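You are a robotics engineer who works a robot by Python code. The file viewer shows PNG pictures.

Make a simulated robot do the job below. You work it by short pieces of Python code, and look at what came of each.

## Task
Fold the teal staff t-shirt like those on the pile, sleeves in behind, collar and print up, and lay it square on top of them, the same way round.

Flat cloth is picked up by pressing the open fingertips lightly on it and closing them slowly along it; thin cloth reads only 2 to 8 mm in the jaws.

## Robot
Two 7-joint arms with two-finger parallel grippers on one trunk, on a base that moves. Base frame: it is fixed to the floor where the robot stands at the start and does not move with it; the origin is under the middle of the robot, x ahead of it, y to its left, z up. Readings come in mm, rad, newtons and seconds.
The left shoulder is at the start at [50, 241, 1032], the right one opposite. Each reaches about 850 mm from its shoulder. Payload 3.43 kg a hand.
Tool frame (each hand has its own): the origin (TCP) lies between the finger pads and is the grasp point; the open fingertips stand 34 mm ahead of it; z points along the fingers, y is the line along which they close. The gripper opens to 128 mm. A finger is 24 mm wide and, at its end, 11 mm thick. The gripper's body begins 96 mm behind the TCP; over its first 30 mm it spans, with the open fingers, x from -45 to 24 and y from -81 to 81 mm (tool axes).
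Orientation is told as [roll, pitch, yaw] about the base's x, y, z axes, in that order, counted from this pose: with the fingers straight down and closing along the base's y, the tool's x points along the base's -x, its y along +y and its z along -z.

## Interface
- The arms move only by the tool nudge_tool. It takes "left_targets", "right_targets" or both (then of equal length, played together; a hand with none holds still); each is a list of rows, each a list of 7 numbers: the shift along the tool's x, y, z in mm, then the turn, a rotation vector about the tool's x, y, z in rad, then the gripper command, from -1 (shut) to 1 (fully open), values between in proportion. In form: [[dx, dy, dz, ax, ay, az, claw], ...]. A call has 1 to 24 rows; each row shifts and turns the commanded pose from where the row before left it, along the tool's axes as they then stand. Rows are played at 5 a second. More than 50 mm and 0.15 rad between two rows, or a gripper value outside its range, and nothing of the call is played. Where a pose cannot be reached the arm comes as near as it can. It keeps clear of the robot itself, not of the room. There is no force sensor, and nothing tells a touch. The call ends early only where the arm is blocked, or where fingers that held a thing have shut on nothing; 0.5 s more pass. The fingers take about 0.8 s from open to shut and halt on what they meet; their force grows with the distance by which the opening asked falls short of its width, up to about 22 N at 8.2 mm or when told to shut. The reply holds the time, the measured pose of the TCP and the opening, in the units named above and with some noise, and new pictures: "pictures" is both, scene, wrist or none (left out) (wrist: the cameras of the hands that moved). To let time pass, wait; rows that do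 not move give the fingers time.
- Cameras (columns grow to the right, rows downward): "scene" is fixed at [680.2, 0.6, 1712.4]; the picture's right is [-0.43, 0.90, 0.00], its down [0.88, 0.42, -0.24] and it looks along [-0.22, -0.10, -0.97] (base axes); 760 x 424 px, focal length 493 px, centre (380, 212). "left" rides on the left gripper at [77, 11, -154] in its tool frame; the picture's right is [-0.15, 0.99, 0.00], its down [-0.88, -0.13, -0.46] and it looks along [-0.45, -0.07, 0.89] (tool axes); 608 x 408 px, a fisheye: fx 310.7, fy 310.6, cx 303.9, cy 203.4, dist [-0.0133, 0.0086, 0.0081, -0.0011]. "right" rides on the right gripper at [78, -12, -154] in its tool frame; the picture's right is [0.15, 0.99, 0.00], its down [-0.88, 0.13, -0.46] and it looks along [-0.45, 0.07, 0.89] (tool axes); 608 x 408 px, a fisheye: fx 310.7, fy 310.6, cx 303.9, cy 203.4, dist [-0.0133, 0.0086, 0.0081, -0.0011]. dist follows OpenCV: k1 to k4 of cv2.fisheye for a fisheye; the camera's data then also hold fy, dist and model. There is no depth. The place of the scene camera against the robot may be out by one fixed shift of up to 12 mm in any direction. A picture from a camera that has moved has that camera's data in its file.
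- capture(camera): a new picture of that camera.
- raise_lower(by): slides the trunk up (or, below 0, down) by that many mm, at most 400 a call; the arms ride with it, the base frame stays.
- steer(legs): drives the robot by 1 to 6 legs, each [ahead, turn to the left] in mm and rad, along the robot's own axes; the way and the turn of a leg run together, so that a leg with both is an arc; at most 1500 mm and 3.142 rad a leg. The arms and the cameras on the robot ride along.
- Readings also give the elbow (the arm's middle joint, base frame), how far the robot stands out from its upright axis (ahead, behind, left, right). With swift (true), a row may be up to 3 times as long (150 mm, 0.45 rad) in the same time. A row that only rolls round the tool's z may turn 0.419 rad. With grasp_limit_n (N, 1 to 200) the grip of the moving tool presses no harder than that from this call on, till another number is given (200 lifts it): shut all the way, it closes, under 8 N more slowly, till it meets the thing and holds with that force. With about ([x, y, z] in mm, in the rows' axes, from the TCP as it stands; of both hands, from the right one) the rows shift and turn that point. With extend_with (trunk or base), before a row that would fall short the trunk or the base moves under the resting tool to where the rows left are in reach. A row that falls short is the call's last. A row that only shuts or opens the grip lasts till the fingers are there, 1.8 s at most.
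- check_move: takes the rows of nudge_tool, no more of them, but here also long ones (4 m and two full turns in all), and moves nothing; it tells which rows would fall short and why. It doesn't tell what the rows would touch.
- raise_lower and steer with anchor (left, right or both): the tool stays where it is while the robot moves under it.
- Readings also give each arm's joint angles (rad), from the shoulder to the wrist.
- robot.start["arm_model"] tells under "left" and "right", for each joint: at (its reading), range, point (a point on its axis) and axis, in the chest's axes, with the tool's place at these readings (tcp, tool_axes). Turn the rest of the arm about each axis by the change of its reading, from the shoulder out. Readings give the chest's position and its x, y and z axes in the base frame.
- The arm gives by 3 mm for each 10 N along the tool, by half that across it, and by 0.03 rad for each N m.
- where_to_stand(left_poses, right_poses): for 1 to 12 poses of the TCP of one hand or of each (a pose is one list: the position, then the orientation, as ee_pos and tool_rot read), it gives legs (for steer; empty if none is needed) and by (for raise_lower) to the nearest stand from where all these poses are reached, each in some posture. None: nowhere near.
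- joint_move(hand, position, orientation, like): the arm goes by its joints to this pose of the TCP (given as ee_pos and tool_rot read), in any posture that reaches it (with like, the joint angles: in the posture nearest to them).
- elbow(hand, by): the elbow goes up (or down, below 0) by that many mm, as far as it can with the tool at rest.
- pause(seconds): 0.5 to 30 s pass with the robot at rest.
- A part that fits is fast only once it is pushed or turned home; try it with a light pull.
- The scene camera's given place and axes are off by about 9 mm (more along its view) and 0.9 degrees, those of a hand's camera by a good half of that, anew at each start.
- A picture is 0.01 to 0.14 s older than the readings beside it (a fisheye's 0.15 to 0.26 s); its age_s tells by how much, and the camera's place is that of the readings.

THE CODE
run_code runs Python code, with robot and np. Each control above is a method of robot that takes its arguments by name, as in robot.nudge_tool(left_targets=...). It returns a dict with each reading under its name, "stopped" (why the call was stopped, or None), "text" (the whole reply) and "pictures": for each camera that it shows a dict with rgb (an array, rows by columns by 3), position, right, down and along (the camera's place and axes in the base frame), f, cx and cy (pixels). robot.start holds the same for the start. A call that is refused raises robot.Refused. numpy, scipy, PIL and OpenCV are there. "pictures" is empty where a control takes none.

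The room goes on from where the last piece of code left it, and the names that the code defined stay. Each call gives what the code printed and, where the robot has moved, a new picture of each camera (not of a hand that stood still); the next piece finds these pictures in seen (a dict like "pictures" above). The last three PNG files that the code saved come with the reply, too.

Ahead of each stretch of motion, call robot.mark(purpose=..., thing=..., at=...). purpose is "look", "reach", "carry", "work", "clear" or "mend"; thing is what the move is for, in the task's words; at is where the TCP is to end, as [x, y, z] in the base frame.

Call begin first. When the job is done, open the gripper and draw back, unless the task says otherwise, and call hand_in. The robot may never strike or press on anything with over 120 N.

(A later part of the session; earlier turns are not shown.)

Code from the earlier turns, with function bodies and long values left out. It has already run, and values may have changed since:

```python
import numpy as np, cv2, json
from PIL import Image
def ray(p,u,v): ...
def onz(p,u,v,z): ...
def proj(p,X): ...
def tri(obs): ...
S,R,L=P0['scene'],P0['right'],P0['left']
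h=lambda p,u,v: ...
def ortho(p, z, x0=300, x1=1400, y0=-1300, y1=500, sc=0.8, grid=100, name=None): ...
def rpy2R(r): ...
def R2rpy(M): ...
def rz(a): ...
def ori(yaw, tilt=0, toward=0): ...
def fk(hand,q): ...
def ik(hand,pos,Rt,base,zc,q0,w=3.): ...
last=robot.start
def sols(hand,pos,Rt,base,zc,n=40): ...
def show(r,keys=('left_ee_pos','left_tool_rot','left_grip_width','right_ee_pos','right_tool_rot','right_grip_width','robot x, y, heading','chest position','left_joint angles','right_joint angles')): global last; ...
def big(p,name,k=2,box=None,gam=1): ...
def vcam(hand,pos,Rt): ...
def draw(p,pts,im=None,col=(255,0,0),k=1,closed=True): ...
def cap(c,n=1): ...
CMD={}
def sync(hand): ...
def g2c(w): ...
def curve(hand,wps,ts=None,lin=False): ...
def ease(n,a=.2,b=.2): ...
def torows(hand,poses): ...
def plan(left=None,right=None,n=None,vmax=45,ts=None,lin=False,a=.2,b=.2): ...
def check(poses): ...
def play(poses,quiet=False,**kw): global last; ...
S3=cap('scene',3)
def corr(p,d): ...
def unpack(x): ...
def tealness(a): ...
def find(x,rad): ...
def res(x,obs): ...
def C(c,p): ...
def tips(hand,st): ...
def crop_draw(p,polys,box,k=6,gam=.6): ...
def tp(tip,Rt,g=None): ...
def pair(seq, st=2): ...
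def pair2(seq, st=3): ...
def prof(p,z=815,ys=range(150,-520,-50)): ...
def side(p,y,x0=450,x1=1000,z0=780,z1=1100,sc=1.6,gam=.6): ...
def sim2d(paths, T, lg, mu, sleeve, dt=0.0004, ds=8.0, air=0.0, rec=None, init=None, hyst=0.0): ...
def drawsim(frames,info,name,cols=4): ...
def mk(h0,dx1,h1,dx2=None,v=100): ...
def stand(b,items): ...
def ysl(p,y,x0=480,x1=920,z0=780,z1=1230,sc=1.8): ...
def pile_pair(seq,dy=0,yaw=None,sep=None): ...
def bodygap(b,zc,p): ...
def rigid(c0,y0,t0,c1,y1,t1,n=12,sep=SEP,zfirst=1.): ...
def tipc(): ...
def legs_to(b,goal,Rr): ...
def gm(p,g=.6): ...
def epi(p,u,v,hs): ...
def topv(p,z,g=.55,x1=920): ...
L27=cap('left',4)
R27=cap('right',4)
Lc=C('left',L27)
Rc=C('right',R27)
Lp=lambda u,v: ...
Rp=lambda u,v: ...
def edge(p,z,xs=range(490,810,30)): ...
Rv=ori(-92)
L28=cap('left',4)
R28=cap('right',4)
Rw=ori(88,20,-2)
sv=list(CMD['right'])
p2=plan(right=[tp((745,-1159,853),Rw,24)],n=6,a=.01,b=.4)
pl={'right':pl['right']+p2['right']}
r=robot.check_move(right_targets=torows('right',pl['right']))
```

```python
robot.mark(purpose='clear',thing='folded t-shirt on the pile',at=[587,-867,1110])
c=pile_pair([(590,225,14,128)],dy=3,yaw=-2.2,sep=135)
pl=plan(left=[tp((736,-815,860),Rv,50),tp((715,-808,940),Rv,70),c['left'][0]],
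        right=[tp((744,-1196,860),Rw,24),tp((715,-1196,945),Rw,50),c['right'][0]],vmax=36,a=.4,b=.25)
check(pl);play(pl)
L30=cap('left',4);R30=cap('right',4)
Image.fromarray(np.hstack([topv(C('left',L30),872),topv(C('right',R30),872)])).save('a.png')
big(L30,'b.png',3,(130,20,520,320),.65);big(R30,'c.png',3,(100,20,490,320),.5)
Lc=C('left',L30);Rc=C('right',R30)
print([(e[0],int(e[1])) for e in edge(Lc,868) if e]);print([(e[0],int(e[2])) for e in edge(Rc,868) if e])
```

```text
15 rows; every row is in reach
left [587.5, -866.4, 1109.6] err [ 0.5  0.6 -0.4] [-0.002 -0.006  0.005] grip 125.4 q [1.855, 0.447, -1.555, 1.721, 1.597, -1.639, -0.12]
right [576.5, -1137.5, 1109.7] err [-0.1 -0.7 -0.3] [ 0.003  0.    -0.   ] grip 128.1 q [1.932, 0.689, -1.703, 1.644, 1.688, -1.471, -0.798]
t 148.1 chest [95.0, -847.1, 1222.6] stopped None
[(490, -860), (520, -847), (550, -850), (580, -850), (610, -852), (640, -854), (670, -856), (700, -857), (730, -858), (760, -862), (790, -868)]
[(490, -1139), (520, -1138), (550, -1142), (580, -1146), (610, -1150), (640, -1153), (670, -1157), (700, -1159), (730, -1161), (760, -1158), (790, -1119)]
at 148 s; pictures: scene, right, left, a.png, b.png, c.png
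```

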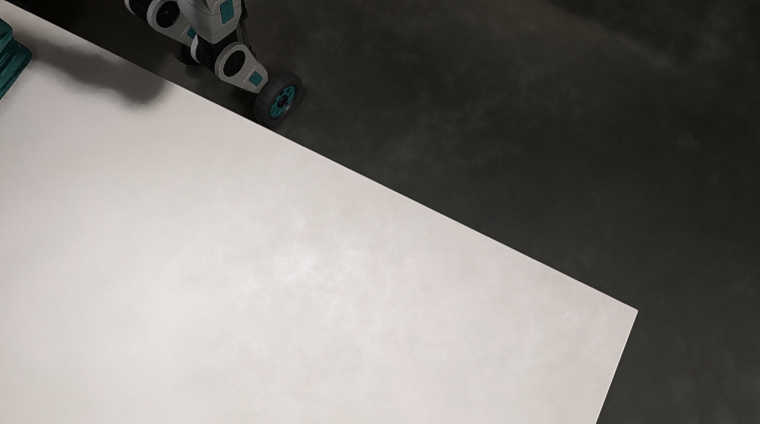

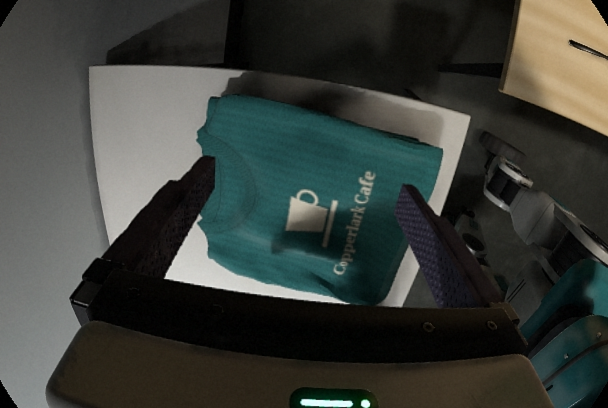

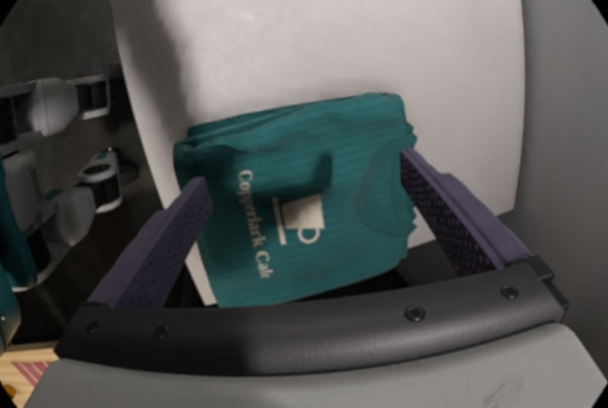

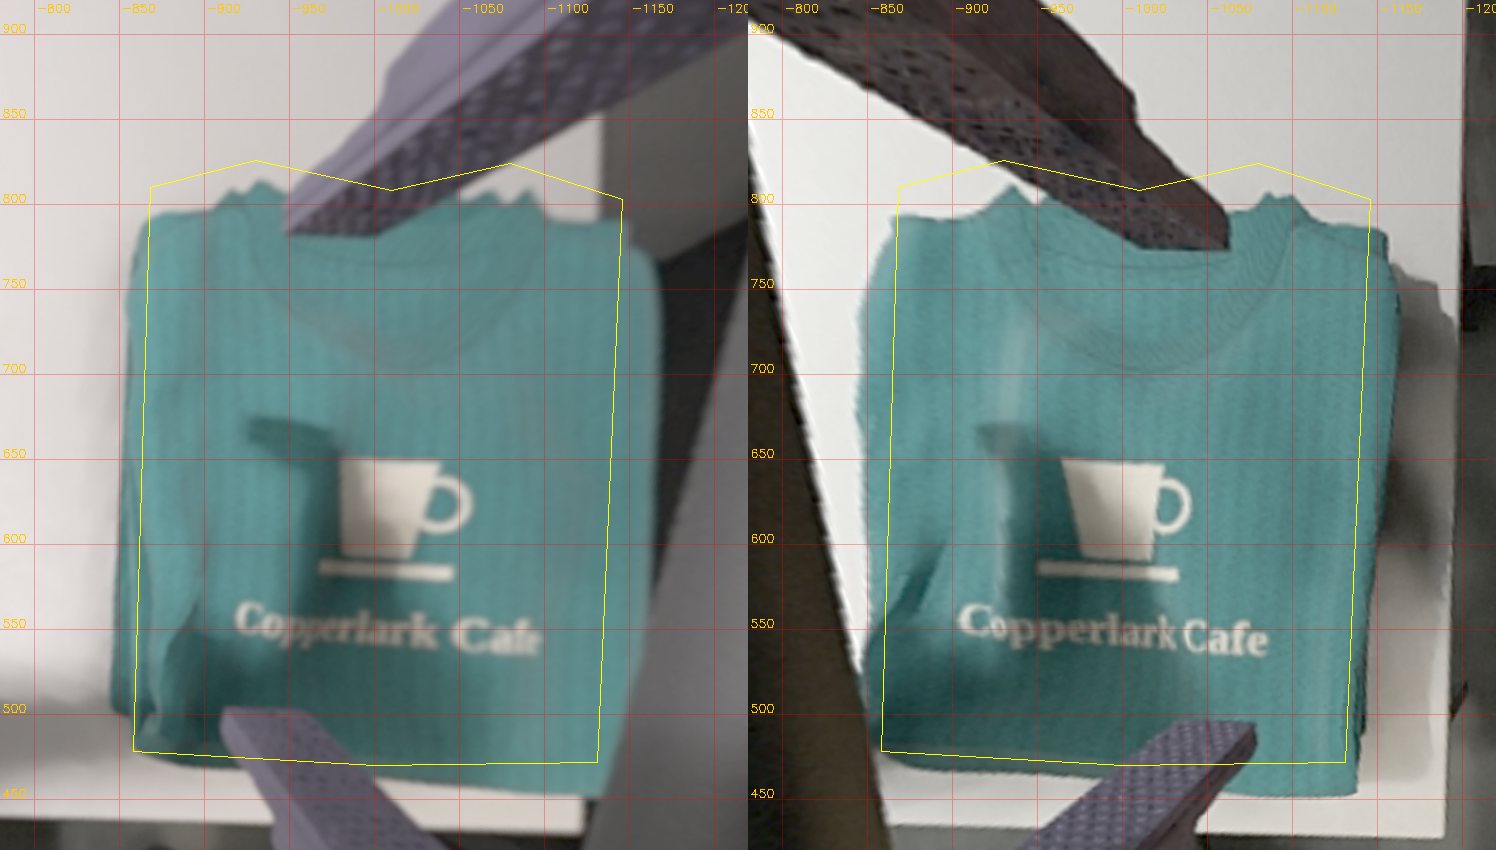

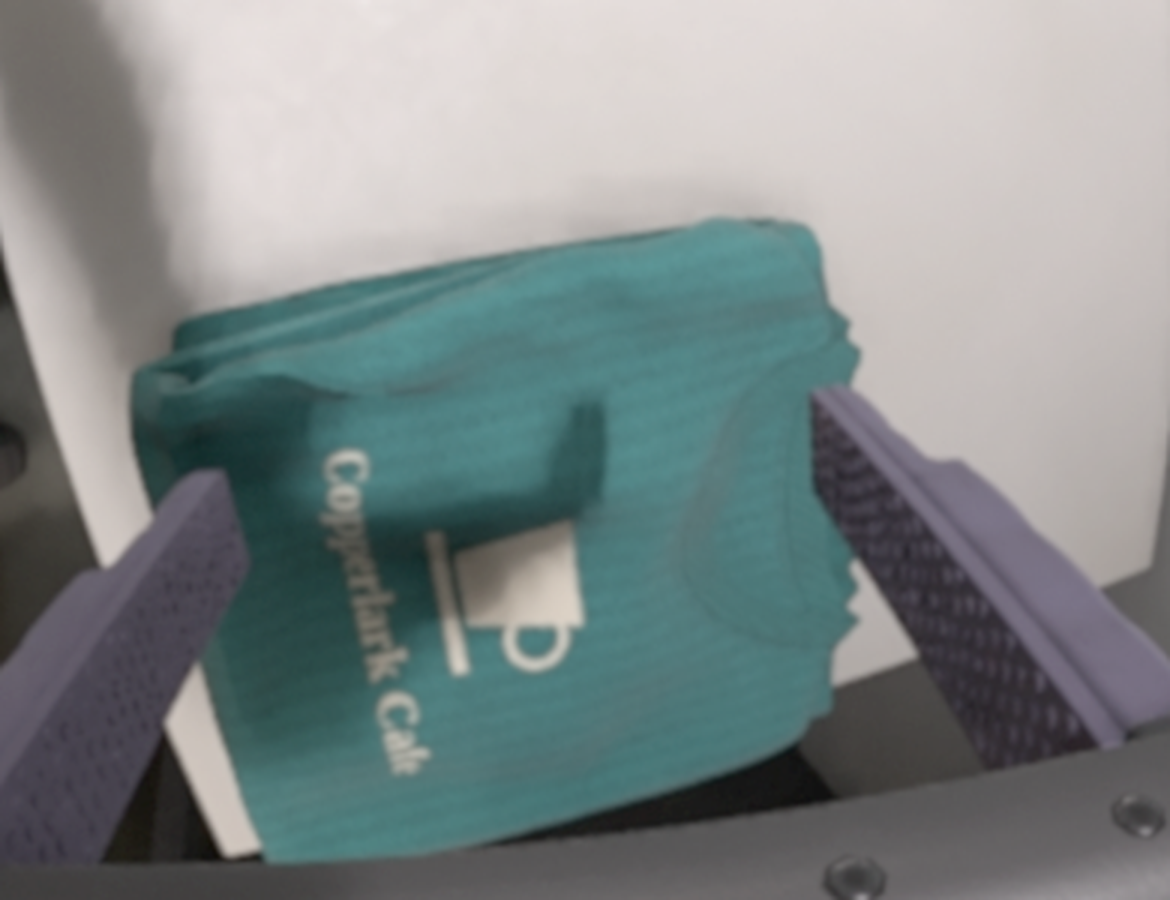

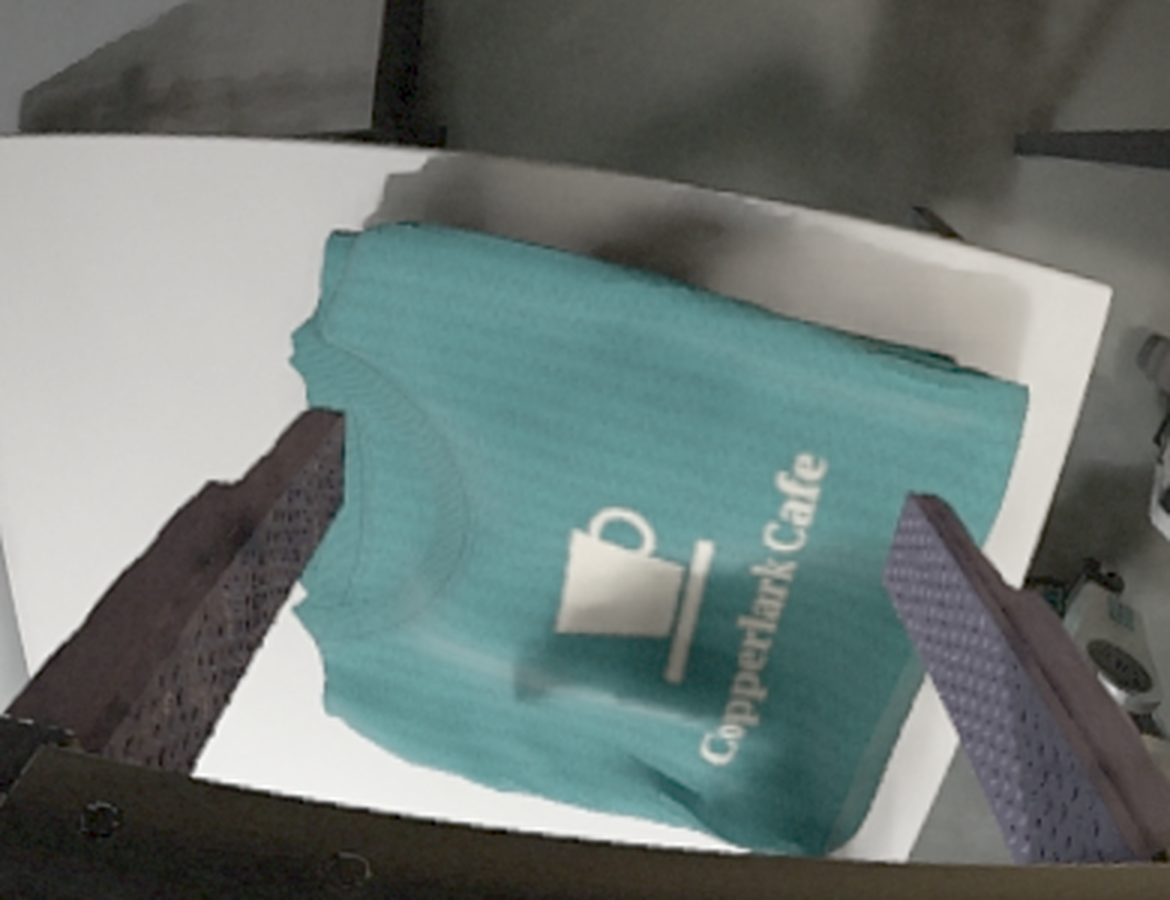

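```python
S31=cap('scene',4);L31=cap('left',3);R31=cap('right',3)
print('change since last picture',np.abs(L31['rgb'].astype(int)-L30['rgb']).mean().round(2),np.abs(R31['rgb'].astype(int)-R30['rgb']).mean().round(2))
a=crop_draw(S3,[],(0,0,60,120),7,.6);b=crop_draw(S,[],(0,0,60,120),7,.6);c=crop_draw(S31,[],(0,0,60,120),7,.6)
Image.fromarray(np.hstack([b,c])).save('a.png')
Lc=C('left',L30);Rc=C('right',R30)
Lp=lambda u,v:(Lc,130+u/3-.33,20+v/3-.33);Rp=lambda u,v:(Rc,100+u/3-.33,20+v/3-.33)
for nm,o in (('peakL',[Lp(862,355),Rp(293,606)]),('peakR',[Lp(860,620),Rp(291,335)]),('cupTL',[Lp(570,521),Rp(556,632)]),('cupTR',[Lp(584,626),Rp(573,529)]),('saucerL',[Lp(434,533),Rp(674,682)]),('saucerR',[Lp(460,673),Rp(706,541)])):
    print(nm,tri(o))
print('crease corners',onz(*Lp(133,385),875).round(),onz(*Rp(1028,388),872).round())
print(last['left_grip_width'],last['right_grip_width'],last['left_ee_pos'],last['right_ee_pos'])
```

```text
change since last picture 2.1 1.87
peakL (array([ 814. , -935.1,  869.2]), [2.0, 2.0])
peakR (array([  812.6, -1096.9,   863.6]), [1.7, 1.7])
cupTL (array([ 646.6, -973.8,  886.9]), [0.5, 0.5])
cupTR (array([  644.3, -1031.1,   885.1]), [1.0, 1.0])
saucerL (array([ 584.8, -961.3,  887.9]), [1.2, 1.2])
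saucerR (array([  581.2, -1038.4,   883.3]), [0.5, 0.5])
crease corners [ 478. -865.  875.] [  453. -1137.   872.]
125.4 128.1 [587.5, -866.4, 1109.6] [576.5, -1137.5, 1109.7]
at 148 s; pictures: a.png
```

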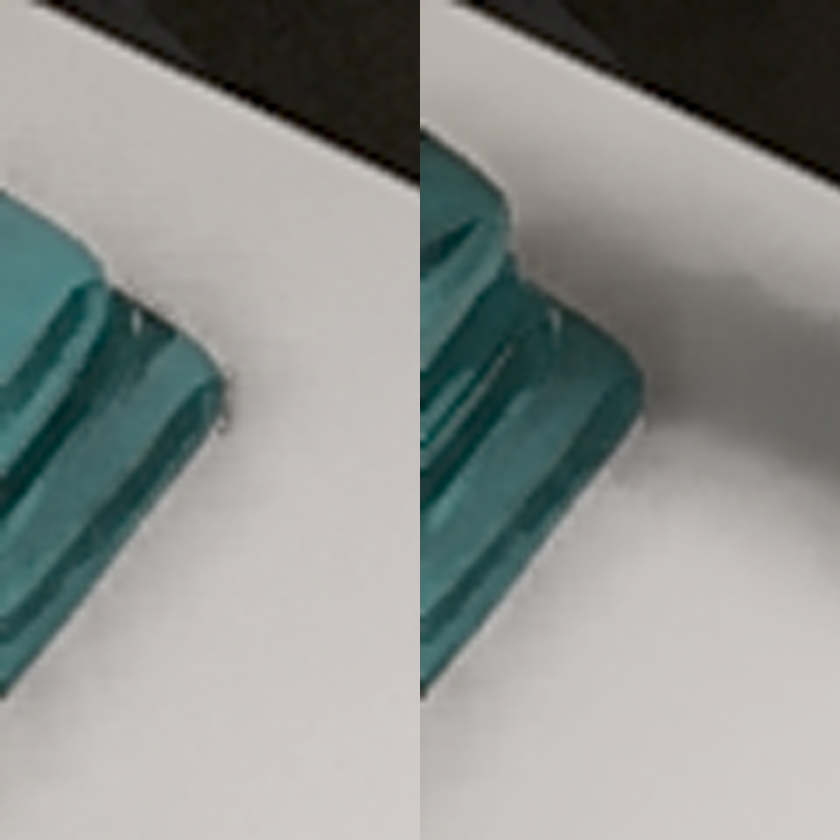

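Request:
hand_in()

```text
Handed in.
```

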